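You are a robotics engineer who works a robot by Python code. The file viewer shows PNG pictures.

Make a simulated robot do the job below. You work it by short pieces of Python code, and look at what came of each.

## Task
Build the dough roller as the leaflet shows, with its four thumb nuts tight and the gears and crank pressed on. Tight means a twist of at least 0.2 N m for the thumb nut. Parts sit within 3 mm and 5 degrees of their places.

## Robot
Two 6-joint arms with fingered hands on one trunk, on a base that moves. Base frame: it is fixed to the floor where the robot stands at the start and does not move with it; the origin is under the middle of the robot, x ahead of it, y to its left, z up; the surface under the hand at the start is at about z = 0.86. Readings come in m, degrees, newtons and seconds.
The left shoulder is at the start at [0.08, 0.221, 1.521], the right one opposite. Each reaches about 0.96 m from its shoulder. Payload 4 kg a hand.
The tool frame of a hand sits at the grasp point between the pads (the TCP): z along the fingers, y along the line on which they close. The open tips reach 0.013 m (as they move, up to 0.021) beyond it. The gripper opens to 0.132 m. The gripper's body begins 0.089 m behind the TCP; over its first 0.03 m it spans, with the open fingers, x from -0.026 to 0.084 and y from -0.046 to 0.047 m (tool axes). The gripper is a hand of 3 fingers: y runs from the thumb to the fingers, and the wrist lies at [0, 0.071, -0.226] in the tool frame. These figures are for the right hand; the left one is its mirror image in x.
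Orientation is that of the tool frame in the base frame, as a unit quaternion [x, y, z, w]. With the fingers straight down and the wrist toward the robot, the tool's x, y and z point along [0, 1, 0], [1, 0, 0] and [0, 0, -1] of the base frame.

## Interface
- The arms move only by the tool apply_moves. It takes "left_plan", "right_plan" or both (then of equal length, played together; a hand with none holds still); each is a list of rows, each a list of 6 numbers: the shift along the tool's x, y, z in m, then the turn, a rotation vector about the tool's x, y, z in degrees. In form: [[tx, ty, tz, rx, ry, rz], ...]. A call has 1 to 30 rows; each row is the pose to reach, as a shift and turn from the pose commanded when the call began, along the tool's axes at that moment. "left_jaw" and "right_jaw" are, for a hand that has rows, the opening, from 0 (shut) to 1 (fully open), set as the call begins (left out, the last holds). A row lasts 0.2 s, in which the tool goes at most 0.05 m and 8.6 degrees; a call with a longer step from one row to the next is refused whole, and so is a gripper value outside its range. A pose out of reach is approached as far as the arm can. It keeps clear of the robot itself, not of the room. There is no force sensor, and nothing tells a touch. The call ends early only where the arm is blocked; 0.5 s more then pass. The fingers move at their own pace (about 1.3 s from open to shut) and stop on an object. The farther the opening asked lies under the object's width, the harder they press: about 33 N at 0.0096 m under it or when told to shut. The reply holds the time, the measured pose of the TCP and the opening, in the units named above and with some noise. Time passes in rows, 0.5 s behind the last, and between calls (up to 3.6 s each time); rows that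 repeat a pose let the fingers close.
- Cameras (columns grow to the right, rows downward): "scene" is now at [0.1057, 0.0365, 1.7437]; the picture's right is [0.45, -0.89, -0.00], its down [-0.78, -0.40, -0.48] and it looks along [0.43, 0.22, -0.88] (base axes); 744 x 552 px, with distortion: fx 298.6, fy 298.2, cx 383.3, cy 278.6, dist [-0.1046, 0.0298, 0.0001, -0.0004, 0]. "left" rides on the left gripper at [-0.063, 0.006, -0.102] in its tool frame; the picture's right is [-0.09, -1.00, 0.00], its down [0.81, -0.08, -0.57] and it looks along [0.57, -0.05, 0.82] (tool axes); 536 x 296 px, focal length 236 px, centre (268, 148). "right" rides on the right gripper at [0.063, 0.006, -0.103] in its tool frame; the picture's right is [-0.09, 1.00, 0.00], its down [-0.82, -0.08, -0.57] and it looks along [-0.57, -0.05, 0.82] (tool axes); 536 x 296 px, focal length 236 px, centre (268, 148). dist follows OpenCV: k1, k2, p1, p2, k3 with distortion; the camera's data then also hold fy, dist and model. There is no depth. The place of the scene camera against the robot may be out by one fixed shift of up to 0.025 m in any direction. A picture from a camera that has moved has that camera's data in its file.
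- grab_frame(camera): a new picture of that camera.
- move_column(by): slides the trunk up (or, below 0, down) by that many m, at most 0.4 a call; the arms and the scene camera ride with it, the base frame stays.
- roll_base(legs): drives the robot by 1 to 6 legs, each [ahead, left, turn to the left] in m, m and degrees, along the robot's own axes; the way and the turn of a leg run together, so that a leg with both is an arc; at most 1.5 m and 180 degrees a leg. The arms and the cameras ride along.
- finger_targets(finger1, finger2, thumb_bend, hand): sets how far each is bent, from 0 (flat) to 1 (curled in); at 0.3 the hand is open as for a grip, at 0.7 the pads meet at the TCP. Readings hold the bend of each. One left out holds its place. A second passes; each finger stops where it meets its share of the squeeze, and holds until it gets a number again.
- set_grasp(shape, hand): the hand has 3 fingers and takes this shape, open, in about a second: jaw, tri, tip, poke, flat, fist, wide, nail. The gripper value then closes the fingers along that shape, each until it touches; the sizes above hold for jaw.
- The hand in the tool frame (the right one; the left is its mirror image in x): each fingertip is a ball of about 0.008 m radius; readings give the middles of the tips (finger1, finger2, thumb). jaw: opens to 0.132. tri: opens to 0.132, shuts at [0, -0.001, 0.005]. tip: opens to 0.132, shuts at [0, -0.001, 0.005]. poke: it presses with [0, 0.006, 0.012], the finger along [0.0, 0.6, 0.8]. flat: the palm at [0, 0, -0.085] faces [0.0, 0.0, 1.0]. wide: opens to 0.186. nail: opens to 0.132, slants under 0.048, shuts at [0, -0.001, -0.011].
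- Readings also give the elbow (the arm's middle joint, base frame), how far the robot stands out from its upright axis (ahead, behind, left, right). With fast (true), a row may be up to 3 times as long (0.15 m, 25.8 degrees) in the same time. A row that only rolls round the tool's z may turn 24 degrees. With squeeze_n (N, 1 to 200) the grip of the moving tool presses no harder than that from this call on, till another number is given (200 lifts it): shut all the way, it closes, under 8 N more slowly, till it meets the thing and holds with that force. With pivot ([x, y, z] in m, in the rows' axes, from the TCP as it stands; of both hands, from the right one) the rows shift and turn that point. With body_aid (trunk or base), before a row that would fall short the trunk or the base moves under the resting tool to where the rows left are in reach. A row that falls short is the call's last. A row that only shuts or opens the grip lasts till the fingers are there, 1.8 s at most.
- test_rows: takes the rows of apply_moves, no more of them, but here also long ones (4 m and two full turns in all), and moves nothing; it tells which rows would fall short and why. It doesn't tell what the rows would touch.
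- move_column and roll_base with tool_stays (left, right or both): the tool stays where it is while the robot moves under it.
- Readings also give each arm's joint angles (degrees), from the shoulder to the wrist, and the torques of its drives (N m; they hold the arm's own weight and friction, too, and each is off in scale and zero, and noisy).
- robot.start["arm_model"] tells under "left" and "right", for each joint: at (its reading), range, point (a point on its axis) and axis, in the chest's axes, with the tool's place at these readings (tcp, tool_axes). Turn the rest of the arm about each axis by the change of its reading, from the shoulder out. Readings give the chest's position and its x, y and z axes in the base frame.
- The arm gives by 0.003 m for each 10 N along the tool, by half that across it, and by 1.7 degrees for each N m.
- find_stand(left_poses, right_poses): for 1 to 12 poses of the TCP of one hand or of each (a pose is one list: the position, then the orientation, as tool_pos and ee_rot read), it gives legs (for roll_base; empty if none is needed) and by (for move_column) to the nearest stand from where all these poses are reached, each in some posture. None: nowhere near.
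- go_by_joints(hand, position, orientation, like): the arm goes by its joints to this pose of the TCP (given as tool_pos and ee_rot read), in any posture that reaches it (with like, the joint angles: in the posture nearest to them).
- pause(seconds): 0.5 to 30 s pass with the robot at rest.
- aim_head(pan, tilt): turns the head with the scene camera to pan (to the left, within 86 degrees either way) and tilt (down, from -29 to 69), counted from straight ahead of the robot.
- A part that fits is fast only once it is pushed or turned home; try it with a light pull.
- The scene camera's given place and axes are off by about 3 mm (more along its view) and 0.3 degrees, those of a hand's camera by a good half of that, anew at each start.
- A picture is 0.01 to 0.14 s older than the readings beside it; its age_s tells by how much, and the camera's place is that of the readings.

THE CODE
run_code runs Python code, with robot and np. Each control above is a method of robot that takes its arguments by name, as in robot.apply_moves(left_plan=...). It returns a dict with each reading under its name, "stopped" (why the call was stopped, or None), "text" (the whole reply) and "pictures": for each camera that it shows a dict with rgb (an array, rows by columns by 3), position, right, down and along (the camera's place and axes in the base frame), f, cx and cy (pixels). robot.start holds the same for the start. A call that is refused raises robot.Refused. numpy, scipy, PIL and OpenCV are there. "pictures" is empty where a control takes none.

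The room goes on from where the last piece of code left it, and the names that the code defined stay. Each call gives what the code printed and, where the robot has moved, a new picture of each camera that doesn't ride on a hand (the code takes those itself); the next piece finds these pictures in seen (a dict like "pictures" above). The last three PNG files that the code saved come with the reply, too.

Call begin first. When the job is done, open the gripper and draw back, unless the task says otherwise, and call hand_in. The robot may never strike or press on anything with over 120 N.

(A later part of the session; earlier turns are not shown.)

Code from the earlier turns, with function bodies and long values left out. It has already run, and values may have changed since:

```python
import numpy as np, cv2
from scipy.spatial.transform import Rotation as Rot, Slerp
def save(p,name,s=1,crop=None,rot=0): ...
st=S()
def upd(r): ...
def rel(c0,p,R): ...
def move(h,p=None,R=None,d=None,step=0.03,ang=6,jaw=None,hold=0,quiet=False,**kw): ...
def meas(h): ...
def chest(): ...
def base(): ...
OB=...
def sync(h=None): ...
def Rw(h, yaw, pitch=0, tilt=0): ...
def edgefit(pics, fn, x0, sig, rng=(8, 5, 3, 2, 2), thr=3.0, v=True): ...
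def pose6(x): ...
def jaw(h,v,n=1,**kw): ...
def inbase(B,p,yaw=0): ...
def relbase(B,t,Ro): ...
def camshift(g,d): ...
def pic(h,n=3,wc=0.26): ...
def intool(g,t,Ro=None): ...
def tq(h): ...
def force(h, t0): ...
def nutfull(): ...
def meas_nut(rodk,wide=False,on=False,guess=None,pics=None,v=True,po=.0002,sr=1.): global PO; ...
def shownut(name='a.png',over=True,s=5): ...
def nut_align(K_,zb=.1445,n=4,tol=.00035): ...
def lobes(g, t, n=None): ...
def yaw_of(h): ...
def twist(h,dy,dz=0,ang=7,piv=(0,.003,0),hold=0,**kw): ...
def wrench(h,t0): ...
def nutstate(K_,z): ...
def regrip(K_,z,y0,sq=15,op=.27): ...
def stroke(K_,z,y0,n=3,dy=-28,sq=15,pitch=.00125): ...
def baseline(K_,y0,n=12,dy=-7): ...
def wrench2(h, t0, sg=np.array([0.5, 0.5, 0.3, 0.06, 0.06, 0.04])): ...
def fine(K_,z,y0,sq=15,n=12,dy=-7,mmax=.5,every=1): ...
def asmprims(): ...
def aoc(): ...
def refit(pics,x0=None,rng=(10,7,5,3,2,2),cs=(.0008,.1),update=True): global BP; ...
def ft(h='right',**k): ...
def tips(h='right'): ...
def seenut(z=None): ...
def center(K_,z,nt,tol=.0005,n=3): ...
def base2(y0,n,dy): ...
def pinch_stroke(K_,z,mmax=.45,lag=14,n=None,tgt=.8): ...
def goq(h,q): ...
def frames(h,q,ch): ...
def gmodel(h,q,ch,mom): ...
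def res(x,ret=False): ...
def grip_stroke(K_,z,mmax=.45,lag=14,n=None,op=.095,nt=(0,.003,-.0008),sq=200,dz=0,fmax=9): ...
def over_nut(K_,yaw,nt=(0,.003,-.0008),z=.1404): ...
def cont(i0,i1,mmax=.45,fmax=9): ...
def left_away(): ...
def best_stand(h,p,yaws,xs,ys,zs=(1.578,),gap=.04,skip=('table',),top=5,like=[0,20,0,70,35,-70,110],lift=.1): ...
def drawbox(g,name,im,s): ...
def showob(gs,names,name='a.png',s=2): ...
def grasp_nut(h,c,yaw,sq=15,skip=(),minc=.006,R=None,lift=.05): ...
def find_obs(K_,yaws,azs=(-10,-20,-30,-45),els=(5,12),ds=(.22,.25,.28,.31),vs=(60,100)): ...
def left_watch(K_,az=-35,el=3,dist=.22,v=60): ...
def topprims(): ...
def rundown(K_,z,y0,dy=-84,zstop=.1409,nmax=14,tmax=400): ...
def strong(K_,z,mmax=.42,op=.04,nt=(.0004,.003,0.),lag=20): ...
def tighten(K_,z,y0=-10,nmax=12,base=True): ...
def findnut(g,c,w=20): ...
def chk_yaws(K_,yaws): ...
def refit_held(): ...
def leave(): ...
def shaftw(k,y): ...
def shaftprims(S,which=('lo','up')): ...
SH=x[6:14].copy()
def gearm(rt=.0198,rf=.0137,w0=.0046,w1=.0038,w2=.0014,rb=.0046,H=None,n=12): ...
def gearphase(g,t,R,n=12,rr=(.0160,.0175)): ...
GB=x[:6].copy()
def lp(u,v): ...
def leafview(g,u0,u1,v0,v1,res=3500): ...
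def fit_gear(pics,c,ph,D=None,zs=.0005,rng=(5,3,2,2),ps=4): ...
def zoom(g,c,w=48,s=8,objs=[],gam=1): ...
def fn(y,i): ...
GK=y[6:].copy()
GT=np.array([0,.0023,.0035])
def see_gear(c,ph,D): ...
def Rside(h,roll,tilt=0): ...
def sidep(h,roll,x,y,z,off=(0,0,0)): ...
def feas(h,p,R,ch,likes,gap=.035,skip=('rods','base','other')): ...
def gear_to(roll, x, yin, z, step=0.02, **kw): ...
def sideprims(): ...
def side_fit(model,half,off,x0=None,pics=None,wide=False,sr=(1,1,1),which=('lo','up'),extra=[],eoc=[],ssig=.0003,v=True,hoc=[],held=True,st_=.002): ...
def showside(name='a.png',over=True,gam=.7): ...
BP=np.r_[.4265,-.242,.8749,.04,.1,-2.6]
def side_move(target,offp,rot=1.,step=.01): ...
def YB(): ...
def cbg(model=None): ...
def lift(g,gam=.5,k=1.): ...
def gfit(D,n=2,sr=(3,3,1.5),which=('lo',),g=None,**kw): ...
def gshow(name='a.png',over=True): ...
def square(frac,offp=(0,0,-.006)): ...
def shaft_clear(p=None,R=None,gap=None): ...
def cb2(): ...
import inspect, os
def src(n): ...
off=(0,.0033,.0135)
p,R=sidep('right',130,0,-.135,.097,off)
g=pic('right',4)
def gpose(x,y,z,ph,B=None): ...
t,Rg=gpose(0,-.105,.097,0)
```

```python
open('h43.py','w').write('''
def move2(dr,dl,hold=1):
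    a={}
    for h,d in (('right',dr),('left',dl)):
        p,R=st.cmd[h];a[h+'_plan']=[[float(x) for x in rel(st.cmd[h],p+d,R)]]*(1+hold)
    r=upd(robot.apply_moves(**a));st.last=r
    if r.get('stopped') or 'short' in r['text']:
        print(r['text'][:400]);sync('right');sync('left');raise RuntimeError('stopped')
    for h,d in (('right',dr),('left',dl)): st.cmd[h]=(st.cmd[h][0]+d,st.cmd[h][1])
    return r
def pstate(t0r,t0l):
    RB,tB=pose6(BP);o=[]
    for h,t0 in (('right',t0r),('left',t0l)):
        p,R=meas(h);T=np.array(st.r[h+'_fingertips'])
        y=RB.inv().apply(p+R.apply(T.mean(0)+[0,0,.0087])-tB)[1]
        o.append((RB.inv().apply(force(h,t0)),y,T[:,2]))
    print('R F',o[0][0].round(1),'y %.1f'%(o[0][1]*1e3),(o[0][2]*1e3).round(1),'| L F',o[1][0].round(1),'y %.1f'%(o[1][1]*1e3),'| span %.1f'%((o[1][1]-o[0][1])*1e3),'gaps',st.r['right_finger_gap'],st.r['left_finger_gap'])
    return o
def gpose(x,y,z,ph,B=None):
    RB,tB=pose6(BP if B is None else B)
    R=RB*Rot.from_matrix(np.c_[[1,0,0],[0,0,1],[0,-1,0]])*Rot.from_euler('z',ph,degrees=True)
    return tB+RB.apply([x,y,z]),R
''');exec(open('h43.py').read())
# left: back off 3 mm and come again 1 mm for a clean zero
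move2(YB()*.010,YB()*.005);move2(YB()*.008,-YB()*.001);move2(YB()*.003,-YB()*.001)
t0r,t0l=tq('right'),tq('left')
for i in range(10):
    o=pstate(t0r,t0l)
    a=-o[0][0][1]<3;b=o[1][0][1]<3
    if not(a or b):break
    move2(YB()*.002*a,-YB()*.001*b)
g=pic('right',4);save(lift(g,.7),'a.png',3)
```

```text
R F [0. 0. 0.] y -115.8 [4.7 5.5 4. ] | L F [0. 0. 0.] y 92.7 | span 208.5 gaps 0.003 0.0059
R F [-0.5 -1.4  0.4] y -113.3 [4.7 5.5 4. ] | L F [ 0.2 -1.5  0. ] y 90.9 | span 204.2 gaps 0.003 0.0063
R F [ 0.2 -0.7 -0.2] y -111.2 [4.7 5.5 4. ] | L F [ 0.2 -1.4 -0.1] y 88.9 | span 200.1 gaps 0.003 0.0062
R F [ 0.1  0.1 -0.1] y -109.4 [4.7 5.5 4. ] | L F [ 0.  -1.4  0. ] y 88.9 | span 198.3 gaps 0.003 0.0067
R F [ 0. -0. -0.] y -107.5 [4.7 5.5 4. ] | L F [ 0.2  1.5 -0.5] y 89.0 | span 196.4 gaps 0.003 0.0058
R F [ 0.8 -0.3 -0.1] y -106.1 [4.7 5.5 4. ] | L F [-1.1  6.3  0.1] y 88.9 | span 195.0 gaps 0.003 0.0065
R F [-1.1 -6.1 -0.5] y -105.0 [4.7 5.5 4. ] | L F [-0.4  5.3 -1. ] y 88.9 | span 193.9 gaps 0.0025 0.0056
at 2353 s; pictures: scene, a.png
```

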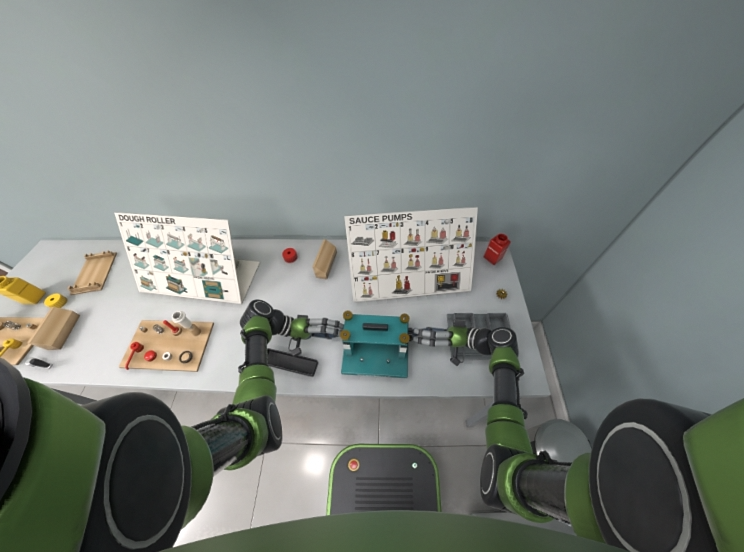

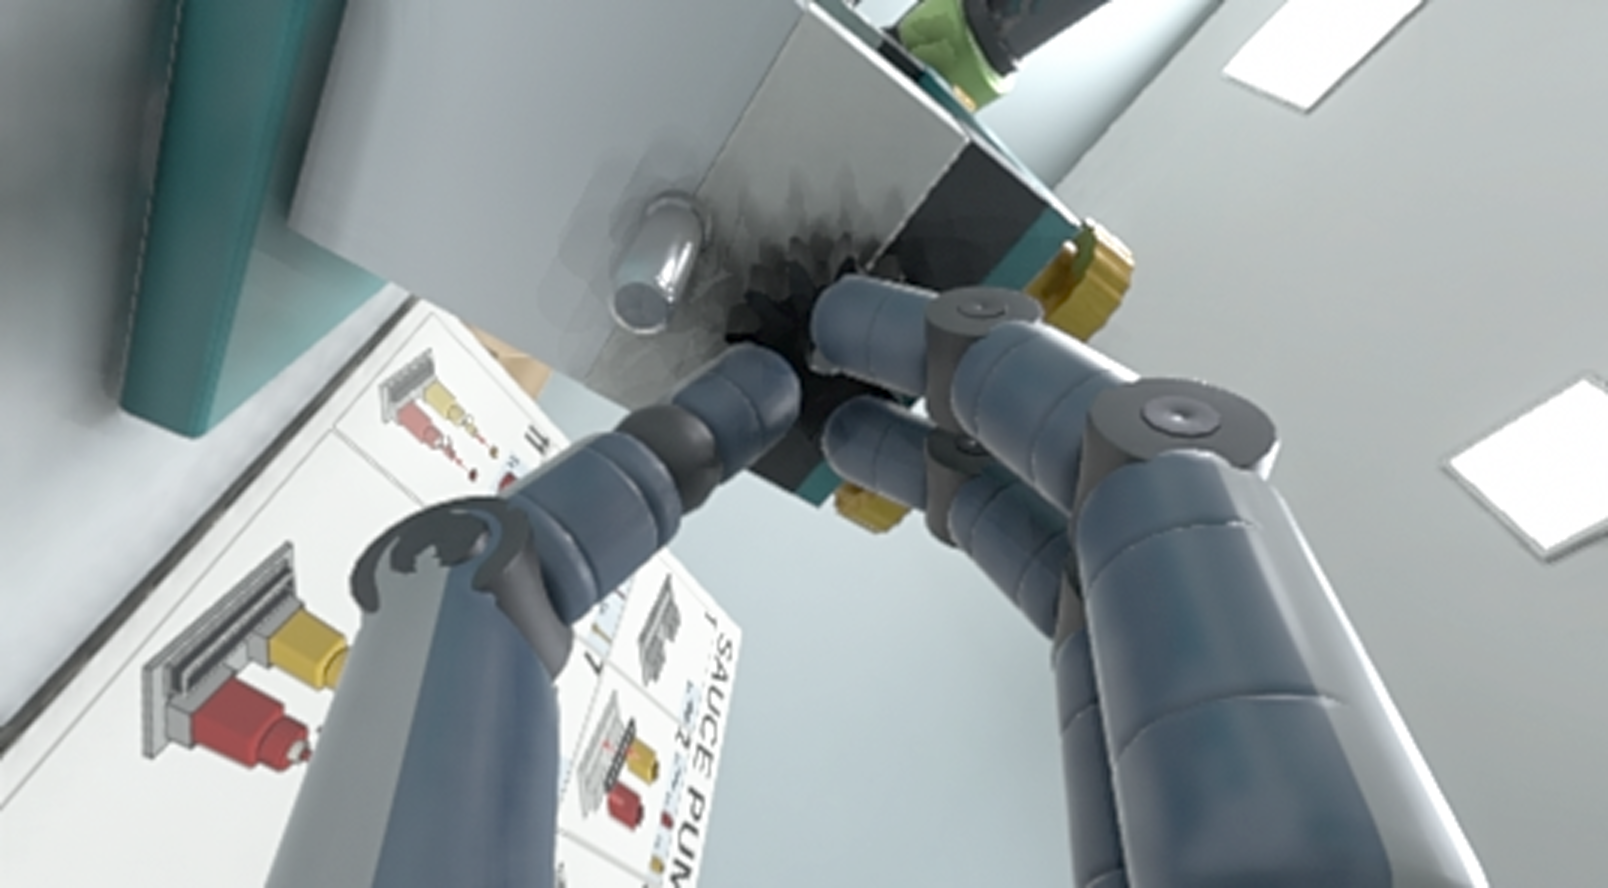

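```python
gl0=pic('left',3);gr0=g
for i in range(9):
    move2(YB()*.0015,-YB()*.0013)
    o=pstate(t0r,t0l)
    if -o[0][0][1]>30 or o[1][0][1]>32 or abs(o[0][0][0])>9 or abs(o[0][0][2])>9:break
print(tips('right'),tips('left'))
g=pic('right',4);save(lift(g,.7),'a.png',3)
```

```text
R F [ -0.4 -10.2   1.3] y -104.3 [4.7 5.5 4.9] | L F [-1.   9.   0.8] y 89.0 | span 193.3 gaps 0.0036 0.0056
R F [ -0.6 -12.8  -0.4] y -104.2 [5.  5.5 4.9] | L F [-1.6 11.6 -1.2] y 88.9 | span 193.0 gaps 0.0035 0.0055
R F [ -0.9 -18.8   1.6] y -104.6 [5.  5.5 4.9] | L F [-2.2 17.2  0.9] y 88.8 | span 193.3 gaps 0.0039 0.0061
R F [ -1.1 -20.   -0.5] y -104.4 [5.  4.9 4.9] | L F [-3.4 20.3 -1.8] y 88.5 | span 193.0 gaps 0.0044 0.0066
R F [ -1.1 -23.    1.2] y -105.0 [5.  4.9 3. ] | L F [-3.6 23.4 -2.5] y 88.6 | span 193.5 gaps 0.0044 0.0062
R F [ -0.5 -24.8   1. ] y -104.1 [3.8 4.9 3.7] | L F [-4.3 26.5  0.4] y 88.5 | span 192.6 gaps 0.0044 0.0062
R F [ -1.3 -30.1  -0.9] y -104.1 [3.7 4.2 3.7] | L F [-5.3 30.2 -2.3] y 88.7 | span 192.8 gaps 0.0055 0.0048
[[11.6, 8.4, 3.7], [-12.5, 8.9, 4.2], [0.0, -8.7, 3.7]] [[-12.0, 10.9, 5.8], [12.2, 10.8, 4.8], [0.8, -11.4, 4.0]]
at 2358 s; pictures: scene, a.png
```

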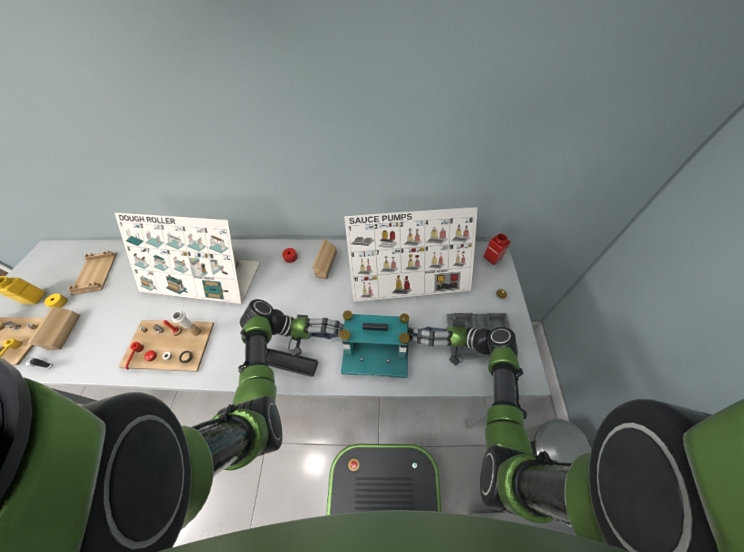

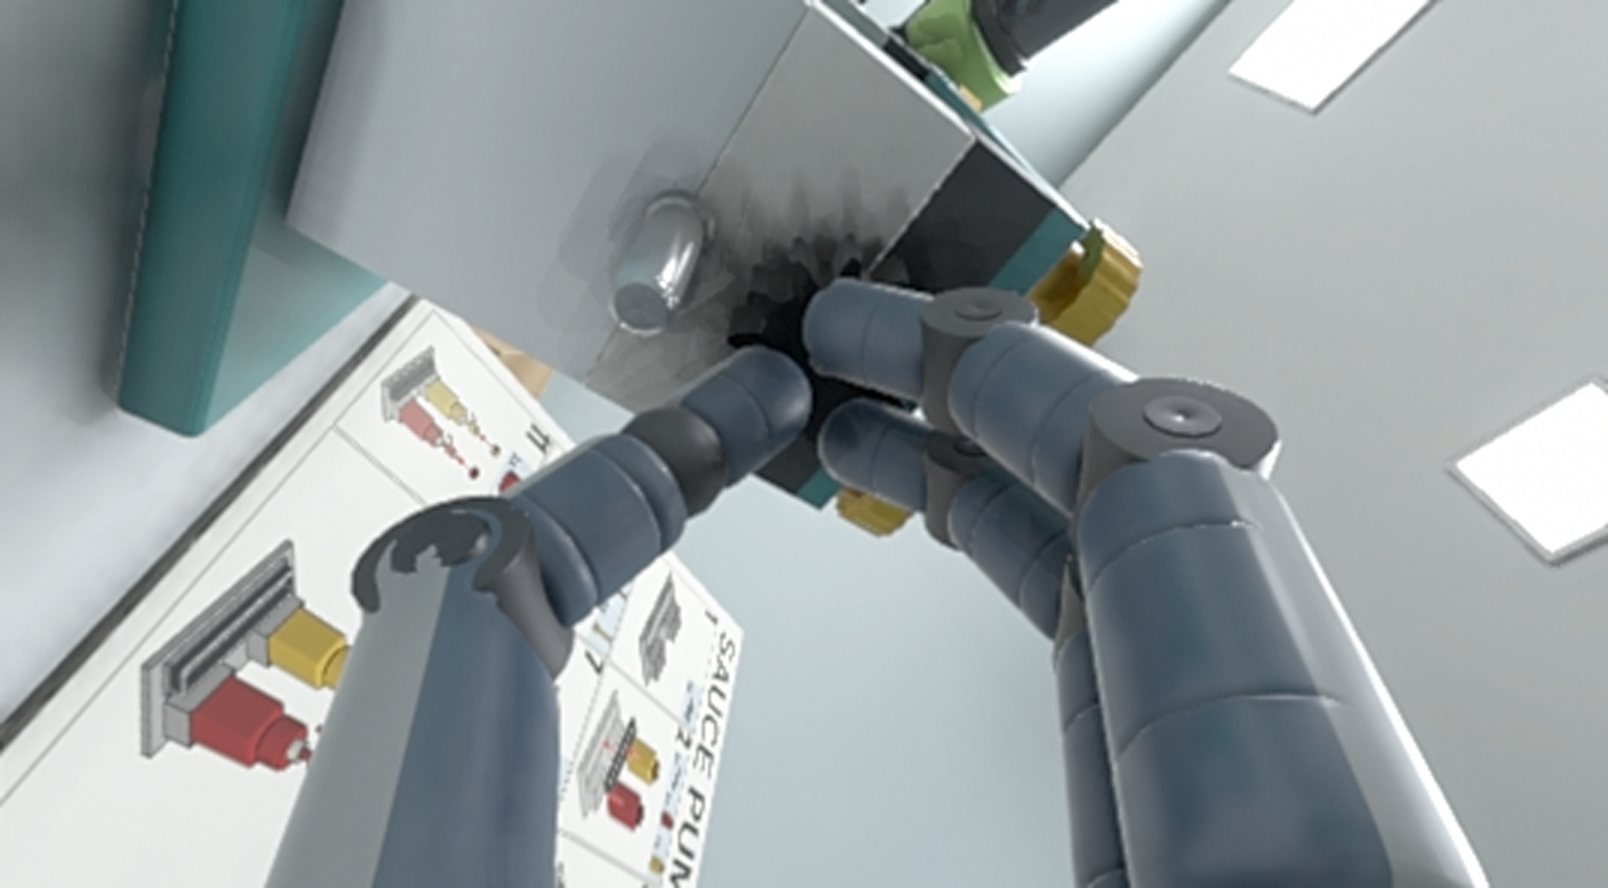

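```python
gl1=pic('left',3)
for i in range(4):
    move2(-YB()*.003,YB()*.0027,hold=0);o=pstate(t0r,t0l)
move('right',d=-YB()*.03,step=.01,hold=1,jaw=.4)
g=pic('right',6);save(lift(g,.7),'a.png',3)
save(np.vstack([gl0['rgb'][60:160,200:360],gl1['rgb'][60:160,200:360]]),'b.png',6)
print(sorted([f for f in os.listdir('.') if f.endswith(('.png','.pkl','.npz'))]))
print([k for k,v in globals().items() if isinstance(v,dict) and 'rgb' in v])
```

```text
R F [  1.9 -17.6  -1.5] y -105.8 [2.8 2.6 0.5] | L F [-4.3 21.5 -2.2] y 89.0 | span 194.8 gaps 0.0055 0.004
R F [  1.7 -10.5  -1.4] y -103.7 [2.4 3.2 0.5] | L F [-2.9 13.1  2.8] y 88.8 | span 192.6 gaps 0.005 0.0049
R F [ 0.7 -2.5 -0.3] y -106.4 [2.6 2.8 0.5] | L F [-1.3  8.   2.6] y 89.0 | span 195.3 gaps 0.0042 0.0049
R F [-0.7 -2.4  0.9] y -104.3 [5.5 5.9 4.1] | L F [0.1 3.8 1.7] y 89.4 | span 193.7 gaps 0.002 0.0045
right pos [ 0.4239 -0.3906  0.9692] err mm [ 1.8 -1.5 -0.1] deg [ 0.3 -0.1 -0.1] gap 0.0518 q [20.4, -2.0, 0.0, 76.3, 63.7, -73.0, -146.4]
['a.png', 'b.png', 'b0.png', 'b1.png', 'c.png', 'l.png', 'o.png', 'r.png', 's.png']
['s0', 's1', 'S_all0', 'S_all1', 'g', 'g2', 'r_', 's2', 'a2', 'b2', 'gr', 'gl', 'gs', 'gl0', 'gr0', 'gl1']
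at 2362 s; pictures: scene, a.png, b.png
```

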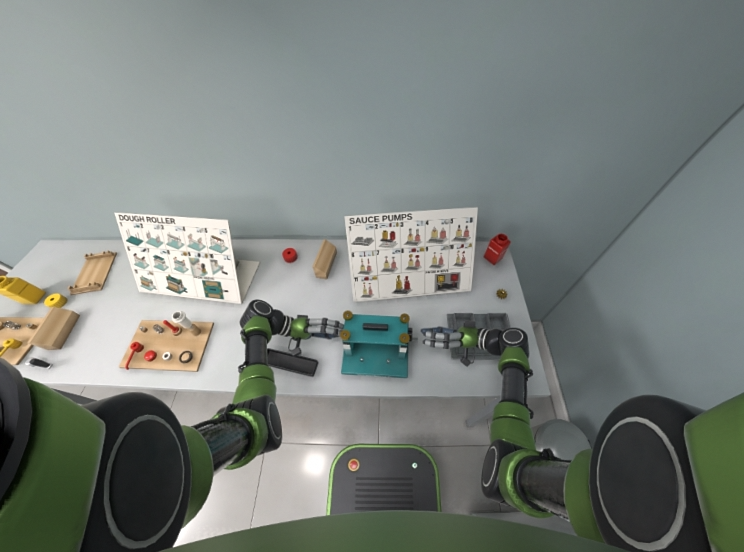

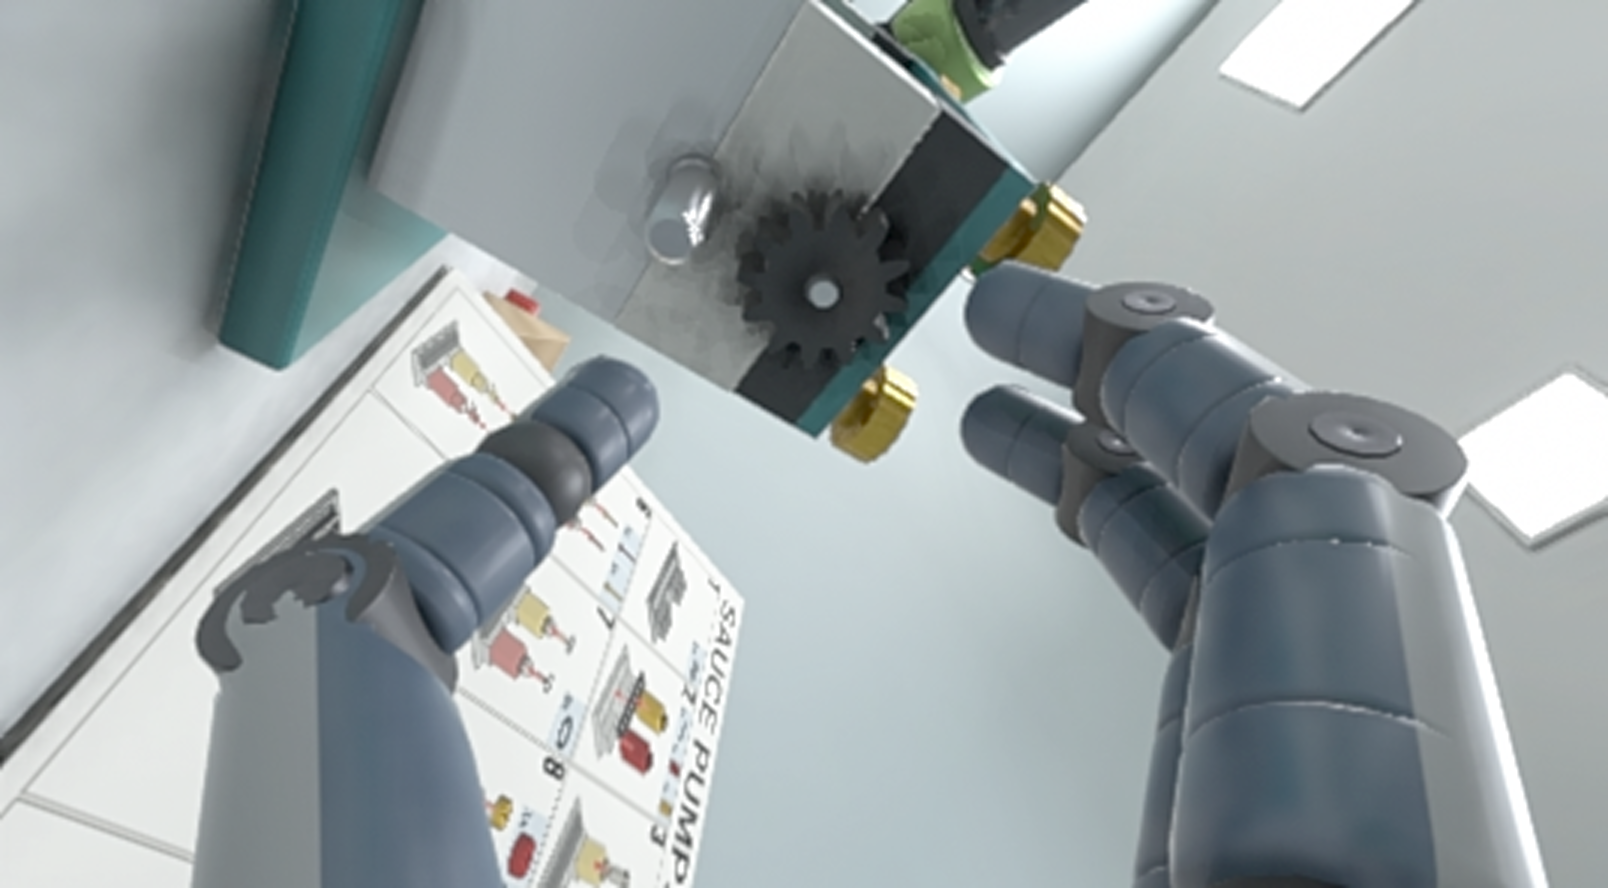

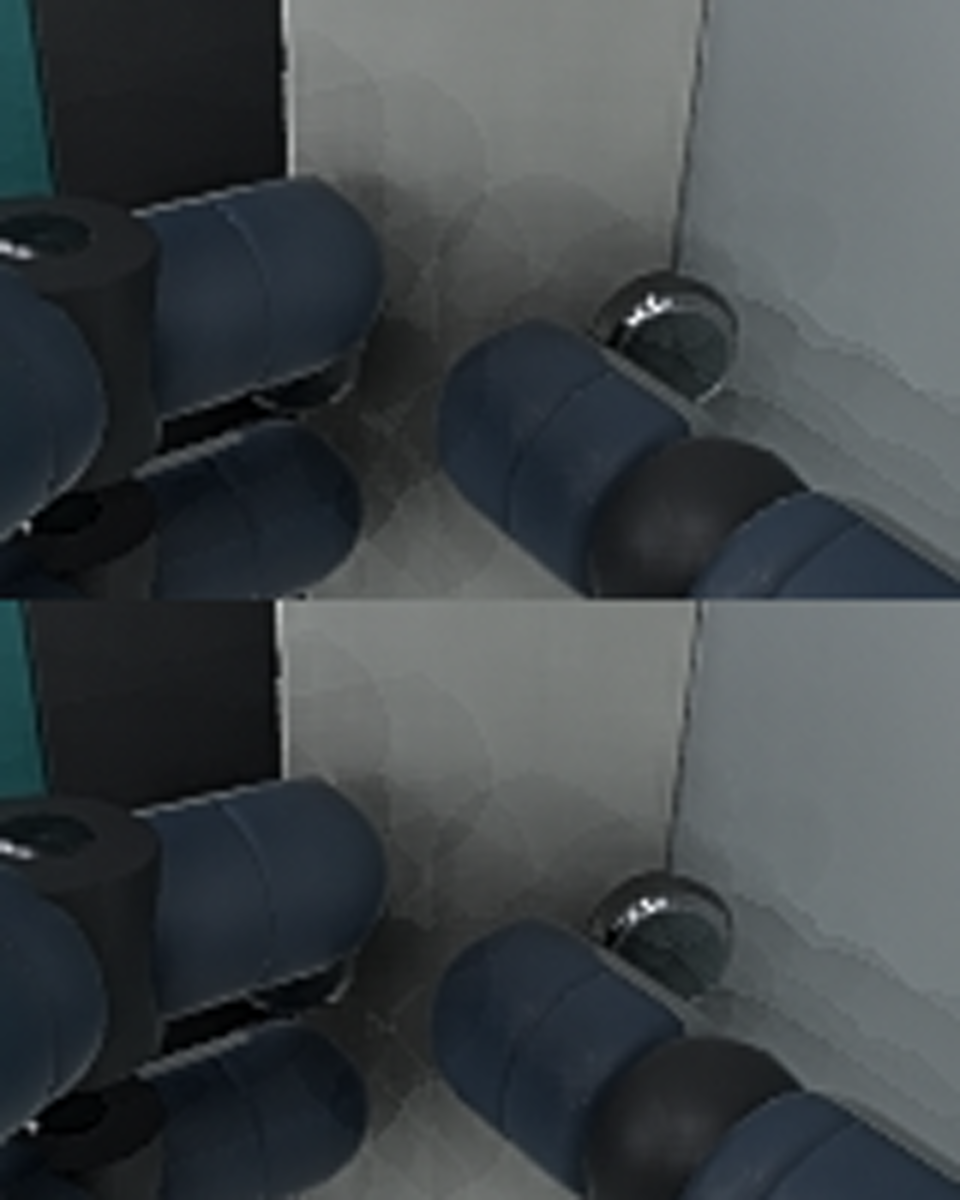

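```python
open('h44.py','w').write('''
def mounted_fit(pics,gears,ye=(-.1238,-.1053),rng=(5,3,2,2),v=True):
    """gears: list of (D, shaft index, y of outer face, phase). Fits base x,y,yaw, each gear's y and phase, shaft ends"""
    pr=asmprims()+sideprims();oc0=aoc();n=len(gears);MD=[gearm(*g[0]) for g in gears]
    def fn(x,i):
        g=camshift(pics[i],x[5+2*n+6*i:11+2*n+6*i]);B=np.r_[BP[:2]+x[:2],BP[2:5],BP[5]+x[2]];RB,tB=pose6(B);objs=[];ocs=[]
        S=SH.copy();S[3]=x[3];S[7]=x[4]
        for j,(D,k,y,ph) in enumerate(gears):
            t,R=gpose(S[4*k],x[5+2*j],S[4*k+1],x[6+2*j],B);objs.append((MD[j],R,t,[]))
            ocs.append((np.array([S[4*k],x[5+2*j]+.006,S[4*k+1]]),np.array([.018,.0058,.018]),Rot.identity()))
        objs.append((pr,RB,tB,ocs+oc0));objs.append((shaftprims(S)[:4]+shaftprims(S)[7:],RB,tB,ocs));return g,objs
    x0=np.r_[0,0,0,ye,np.ravel([g[2:] for g in gears]),np.zeros(6*len(pics))]
    x=edgefit(pics,fn,x0,np.r_[.003,.003,1,.002,.002,[.002,4]*n,np.tile([.0007,.0007,.001,.15,.15,.15],len(pics))],rng=rng,v=v)
    sd=st.fit['sd'];B=np.r_[BP[:2]+x[:2],BP[2:5],BP[5]+x[2]]
    if v:print('dB',(x[:3]*[1e3,1e3,1]).round(1),'shaft ends',(x[3:5]*1e3).round(1),(sd[3:5]*1e3).round(1),'gears',(x[5:5+2*n].reshape(-1,2)*[1e3,1]).round(1).tolist(),(sd[5:5+2*n].reshape(-1,2)*[1e3,1]).round(1).tolist(),'cam',(x[5+2*n:].reshape(-1,6)[:,:3]*1e3).round(1).tolist())
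    st.mf=dict(B=B,x=x,cam=x[5+2*n:].reshape(-1,6)[:,:3],pics=pics);return x
def mtool(pb,i=-1):
    f=st.mf;return intool(f['pics'][i],inbase(f['B'],pb)[0]-f['cam'][i])
def mshow(c,name='a.png',i=0,over=True,w=60,s=7):
    g,objs=st.fit['fn'](st.fit['x'],i);save(zoom(g,inbase(st.mf['B'],c)[0],w,s,objs if over else []),name)
''');exec(open('h44.py').read())
gA=lift(g,.6)
x=mounted_fit([gA],[(GK,1,-.104,8)],rng=(8,5,3,2,2))
mshow([0,-.104,.085]);mshow([0,-.104,.085],'b.png',over=False)
print(mtool([0,x[5],.097])*1e3)
```

```text
fit n 292 median px 0.54 inl 0.59
dB [ 1.8  3.1 -0.2] shaft ends [-123.8 -104.6] [0.7 0.6] gears [[-104.1, 9.6]] [[0.5, 0.4]] cam [[-0.1, -0.2, 0.7]]
[ 0.0024  2.5024 47.1165]
at 2362 s; pictures: a.png, b.png
```

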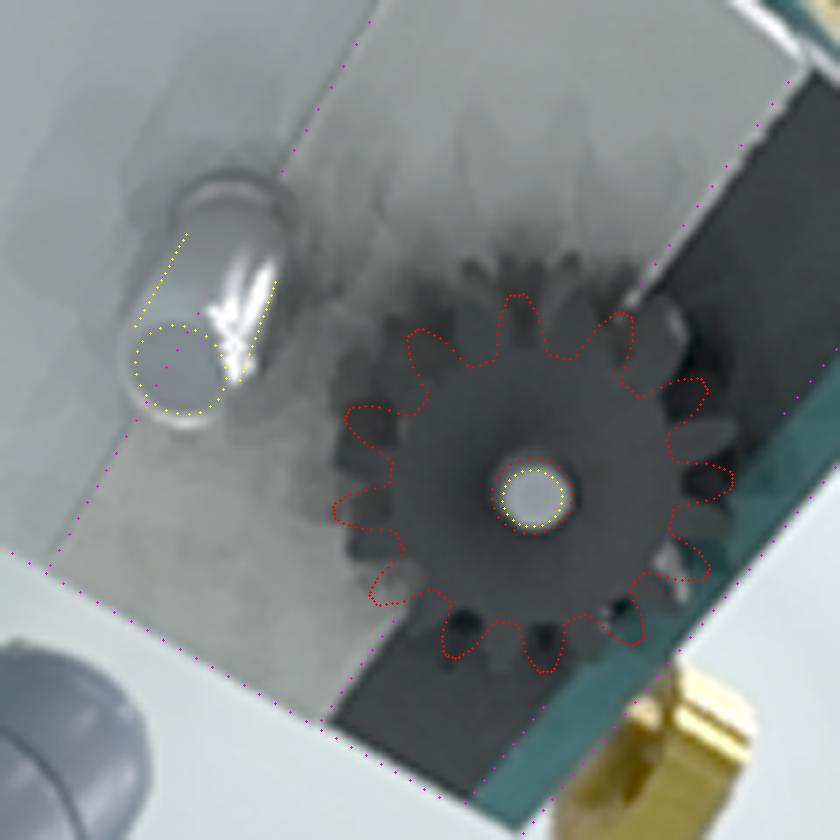

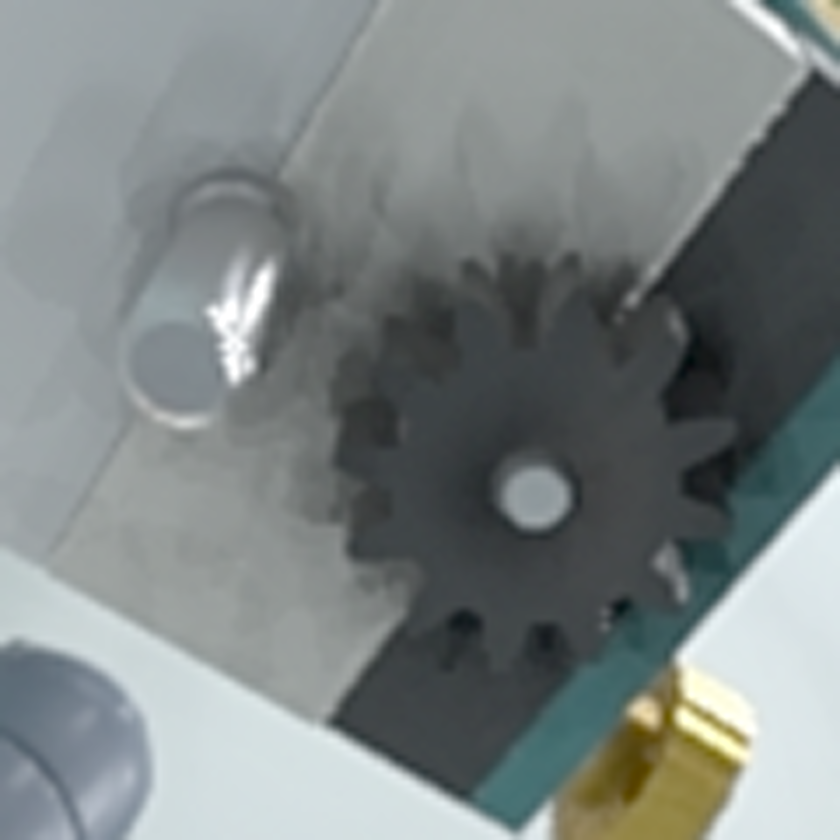

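```python
x=mounted_fit([gA],[(GK,1,-.104,-5.4)],rng=(5,3,2,2))
mshow([0,-.104,.085])
c=mtool([0,x[5],.097]);print(c*1e3)
p,R=st.cmd['right']
print([shaft_clear(p+R.apply(c-GT)*f,R,.046) for f in (.3,.6,.8,1)])
jaw('right',.35,n=2)
move('right',d=R.apply(c-GT)*.6,step=.008,hold=1)
g=pic('right',4);x=mounted_fit([lift(g,.6)],[(GK,1,-.104,x[6])]);c=mtool([0,x[5],.097]);print(c*1e3,tips())
save(lift(g,.6),'b.png',3)
```

```text
fit n 330 median px 0.34 inl 0.74
dB [ 2.   2.4 -0.7] shaft ends [-125.4 -105.7] [0.7 0.6] gears [[-104.6, -6.4]] [[0.3, 0.3]] cam [[-0.1, -0.1, 0.9]]
[ 0.8045  2.8298 45.9684]
[np.float64(10.9), np.float64(9.9), np.float64(9.7), np.float64(9.5)]
right pos [ 0.4237 -0.3642  0.9694] err mm [ 1.  -0.7  0.2] deg [ 0.3 -0.1 -0.1] gap 0.0462 q [16.3, -3.2, 0.0, 77.5, 64.3, -69.4, -144.6]
fit n 305 median px 0.36 inl 0.73
dB [ 1.4  3.6 -0.3] shaft ends [-124.4 -105.5] [0.7 0.5] gears [[-104.2, -6.6]] [[0.3, 0.2]] cam [[-0.1, -0.2, -0.6]]
[-0.7818  3.0618 21.1733] [[12.5, 31.2, 4.0], [-12.1, 30.8, 4.5], [-0.4, -32.2, 4.2]]
at 2364 s; pictures: scene, a.png, b.png
```

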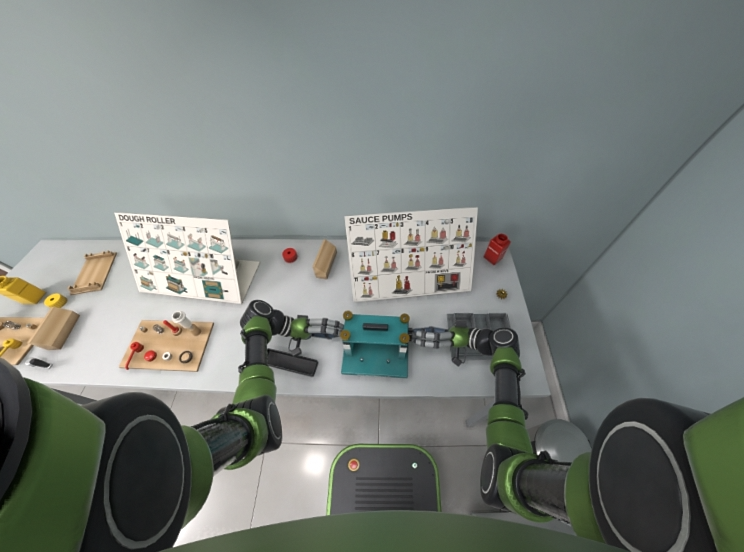

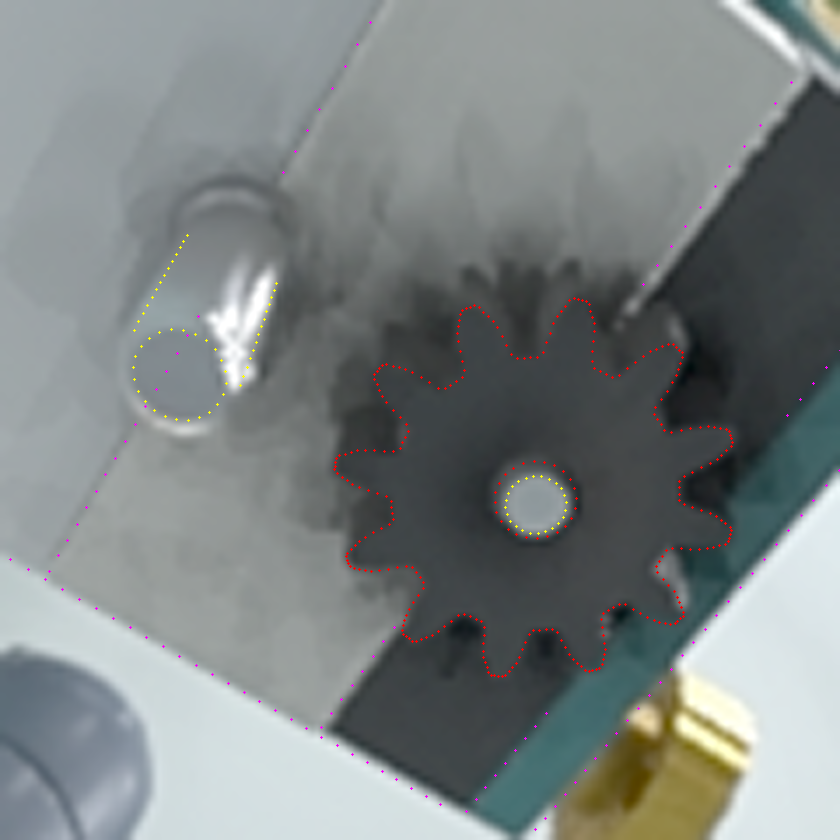

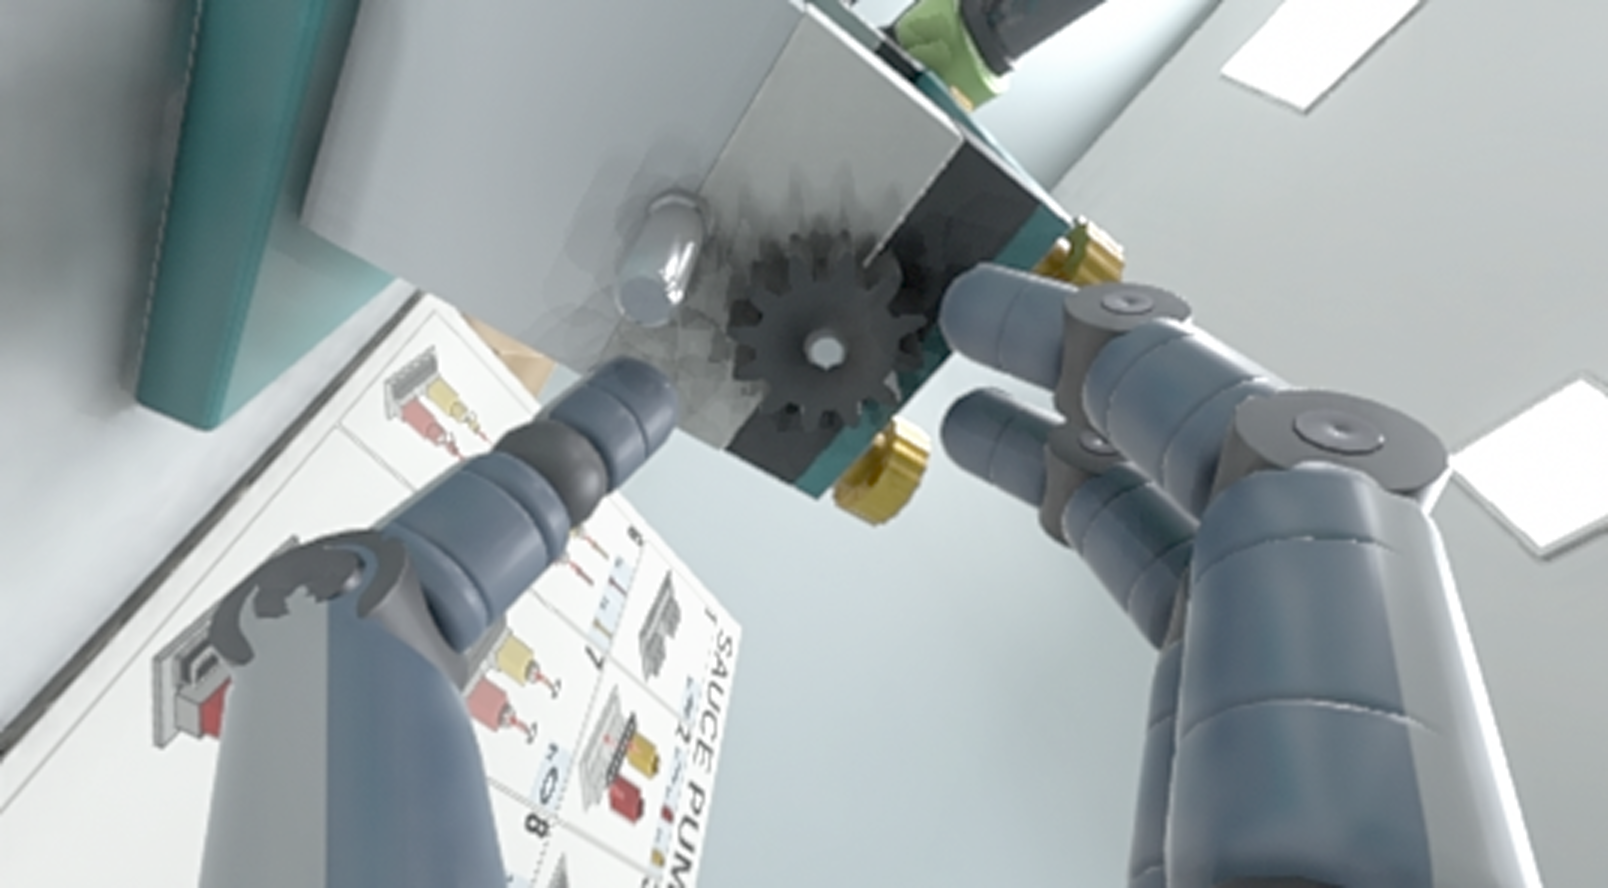

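```python
p,R=st.cmd['right']
move('right',d=R.apply(c-np.array([0,.0023,.0035])),step=.006,hold=1)
jaw('right',.17,n=3,squeeze_n=12)
print(tips())
g=pic('right',4);x=mounted_fit([lift(g,.6)],[(GK,1,-.104,x[6])]);c=mtool([0,x[5],.097]);print(c*1e3)
move('right',d=-YB()*.001,hold=1,quiet=True)
t0r=tq('right')
for i in range(5):
    move('right',d=-YB()*.001,hold=1,quiet=True);o=pstate(t0r,t0l)
    if o[0][0][1]>6:break
g=pic('right',4);x=mounted_fit([lift(g,.6)],[(GK,1,-.105,x[6])]);c=mtool([0,x[5],.097]);print(c*1e3,tips())
mshow([0,-.104,.085]);save(lift(g,.6),'b.png',3)
```

```text
right pos [ 0.4251 -0.3474  0.9712] err mm [ 1.5 -1.5  0.9] deg [ 0.3 -0.1 -0.1] gap 0.0462 q [13.3, -3.8, 0.0, 78.4, 64.5, -67.0, -143.0]
[[13.4, 21.5, 5.2], [-12.2, 21.6, 6.5], [0.6, -19.8, 2.2]]
fit n 238 median px 0.38 inl 0.68
dB [1.2 2.2 0.3] shaft ends [-123.5 -104.9] [0.5 0.4] gears [[-103.7, -5.6]] [[0.3, 0.3]] cam [[-0.1, -0.1, -0.4]]
[-0.839   1.9427  3.3697]
R F [-2.3 -0.9 -1.1] y -92.8 [4.8 5.7 3.6] | L F [0.5 1.7 0.1] y 89.2 | span 182.0 gaps 0.0275 0.0055
R F [-1.9 -0.4 -1.6] y -93.8 [6.2 4.9 3.6] | L F [0.3 1.6 0.5] y 89.2 | span 183.0 gaps 0.0272 0.0054
R F [-2.1  0.4 -0.8] y -94.1 [6.2 4.9 3.6] | L F [0.3 0.8 0.2] y 89.2 | span 183.3 gaps 0.0273 0.0063
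R F [-2.2  1.3 -0.3] y -94.9 [5.3 6.  3. ] | L F [0.6 0.5 0.2] y 89.2 | span 184.1 gaps 0.0258 0.0054
R F [-2.5  1.7 -1.7] y -97.3 [5.3 6.  3. ] | L F [0.1 0.4 0.4] y 89.2 | span 186.5 gaps 0.0255 0.0055
fit n 228 median px 0.39 inl 0.73
dB [0.1 1.5 0.3] shaft ends [-123.4 -106.6] [0.6 0.4] gears [[-105.6, -5.0]] [[0.3, 0.3]] cam [[-0.0, -0.1, -0.2]]
[-0.9247  2.0378  6.1498] [[12.2, 21.7, 5.3], [-11.2, 22.8, 6.0], [-0.6, -19.3, 3.0]]
at 2372 s; pictures: scene, a.png, b.png
```

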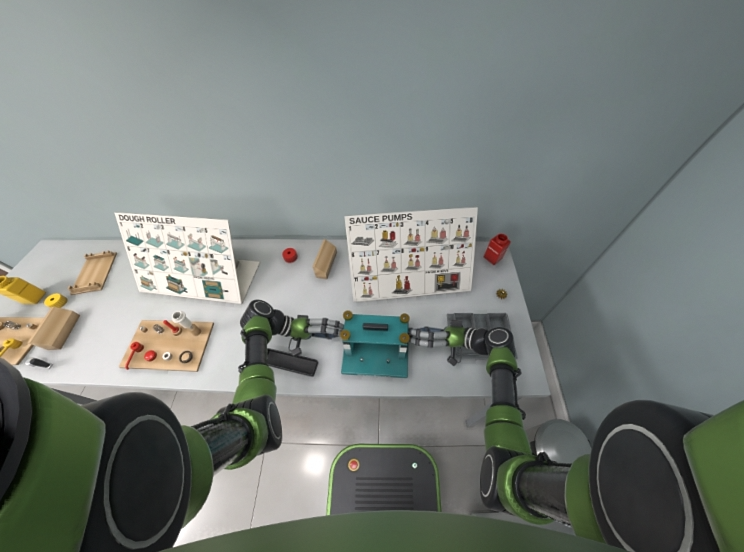

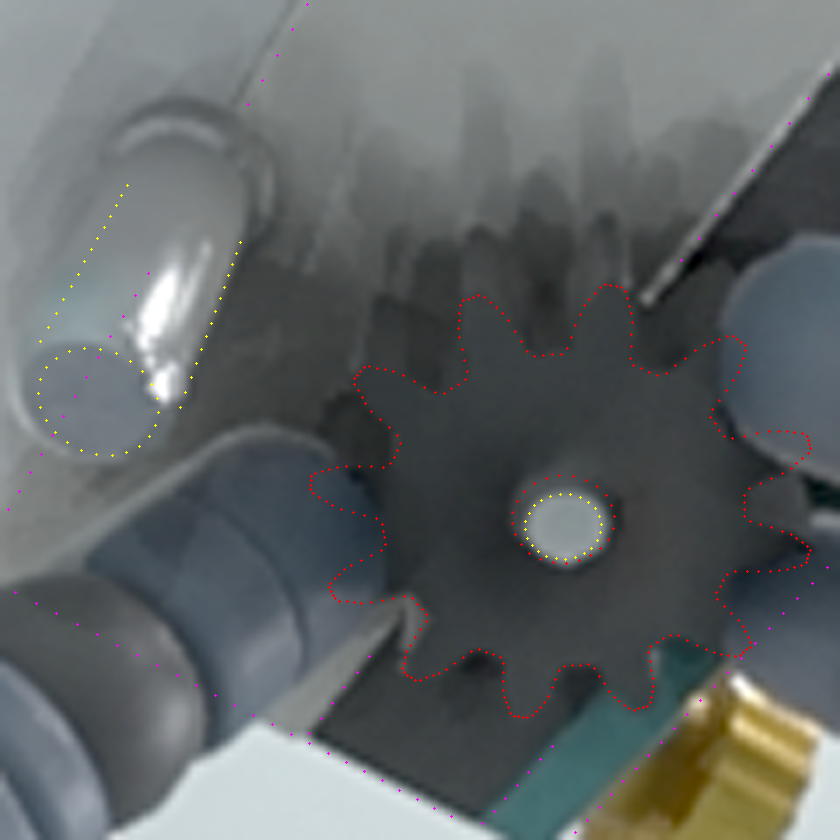

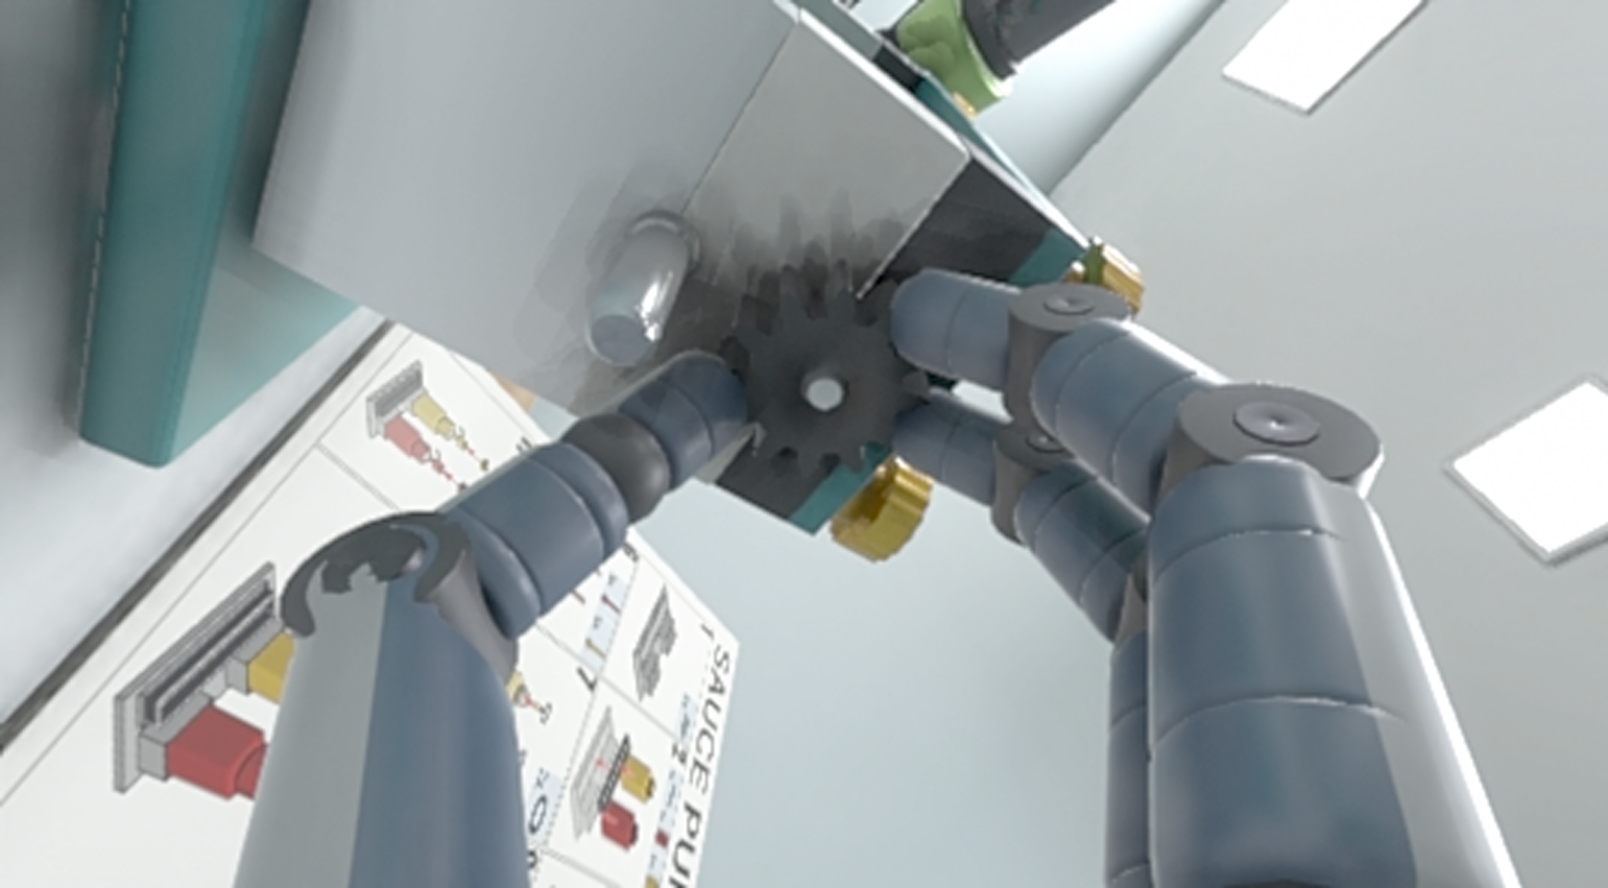

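```python
for i in range(3):
    move('right',d=YB()*.0015,hold=1,quiet=True);o=pstate(t0r,t0l)
    if -o[0][0][1]>5:break
jaw('right',.35,n=3)
move('right',d=-YB()*.05,step=.01,hold=1)
move('left',d=YB()*.04,step=.01,hold=1)
g=pic('right',4);x=mounted_fit([lift(g,.6)],[(GK,1,-.104,x[6])]);PHK=x[6]
print(GB,base(),chest())
for k in ('tray','pockets','drip','leaf2','rbottle','rwall','base','shaft','rods'):print(k,OB[k][0].round(3),np.round(OB[k][1],3))
for yaw in(-85,-55,-25,5):
    print(yaw,feas('right',np.r_[GB[:2],.874],Rw('right',yaw),chest(),[[13,-3,0,130,41,-105,106],[0,20,0,70,35,-70,110]],gap=.046,skip=('table','other')))
```

```text
R F [-2.6 -8.9  1. ] y -102.6 [3.2 5.4 2.6] | L F [ 0.3  3.9 -0.4] y 89.4 | span 192.0 gaps 0.022 0.0045
right pos [ 0.4221 -0.4018  0.9709] err mm [ 1.  -1.5  0.6] deg [ 0.3 -0.2  0. ] gap 0.046 q [22.3, -1.8, 0.0, 76.2, 63.4, -74.7, -147.0]
left pos [ 0.4333 -0.101   0.9613] err mm [-0.8 -0.9 -0.7] deg [0.  0.1 0. ] gap 0.0044 q [23.9, 12.9, 0.0, 59.8, 45.2, -95.4, -124.3]
fit n 329 median px 0.34 inl 0.78
dB [ 1.9  2.3 -0.8] shaft ends [-126.2 -105.8] [0.8 0.6] gears [[-104.3, -7.8]] [[0.4, 0.3]] cam [[-0.1, -0.1, 0.3]]
[  0.6282  -0.6859   0.873    0.       0.     -10.0034] [-0.0399 -0.2732  0.2   ] (array([-0.0368, -0.276 ,  1.5286]), array([[ 1.    , -0.007 ,  0.002 ],
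       [ 0.007 ,  1.    ,  0.0003],
       [-0.002 , -0.0003,  1.    ]]))
tray [ 0.468 -0.57   0.867] [0.083 0.105 0.008]
pockets [ 0.505 -0.58   0.882] [0.04  0.09  0.022]
drip [0.385 0.02  0.872] [0.045 0.09  0.013]
leaf2 [ 0.684 -0.363  0.997] [0.212 0.152 0.004]
rbottle [ 0.785 -0.68   0.93 ] [0.045 0.04  0.07 ]
rwall [ 0.   -1.35  1.25] [1.   0.15 1.25]
base [ 0.422 -0.242  0.868] [0.096 0.101 0.009]
shaft [ 0.421 -0.349  0.955] [0.009 0.019 0.025]
rods [ 0.426 -0.242  0.94 ] [0.048 0.099 0.08 ]
-85 (33, [21, 33, 0, 39, 26, -39, 139], (0.027, 'pockets', 12))
-55 (15, [24, 45, 0, 17, 46, -49, 95], (0.037, 'tray', 11))
-25 None
5 None
at 2377 s; pictures: scene
```

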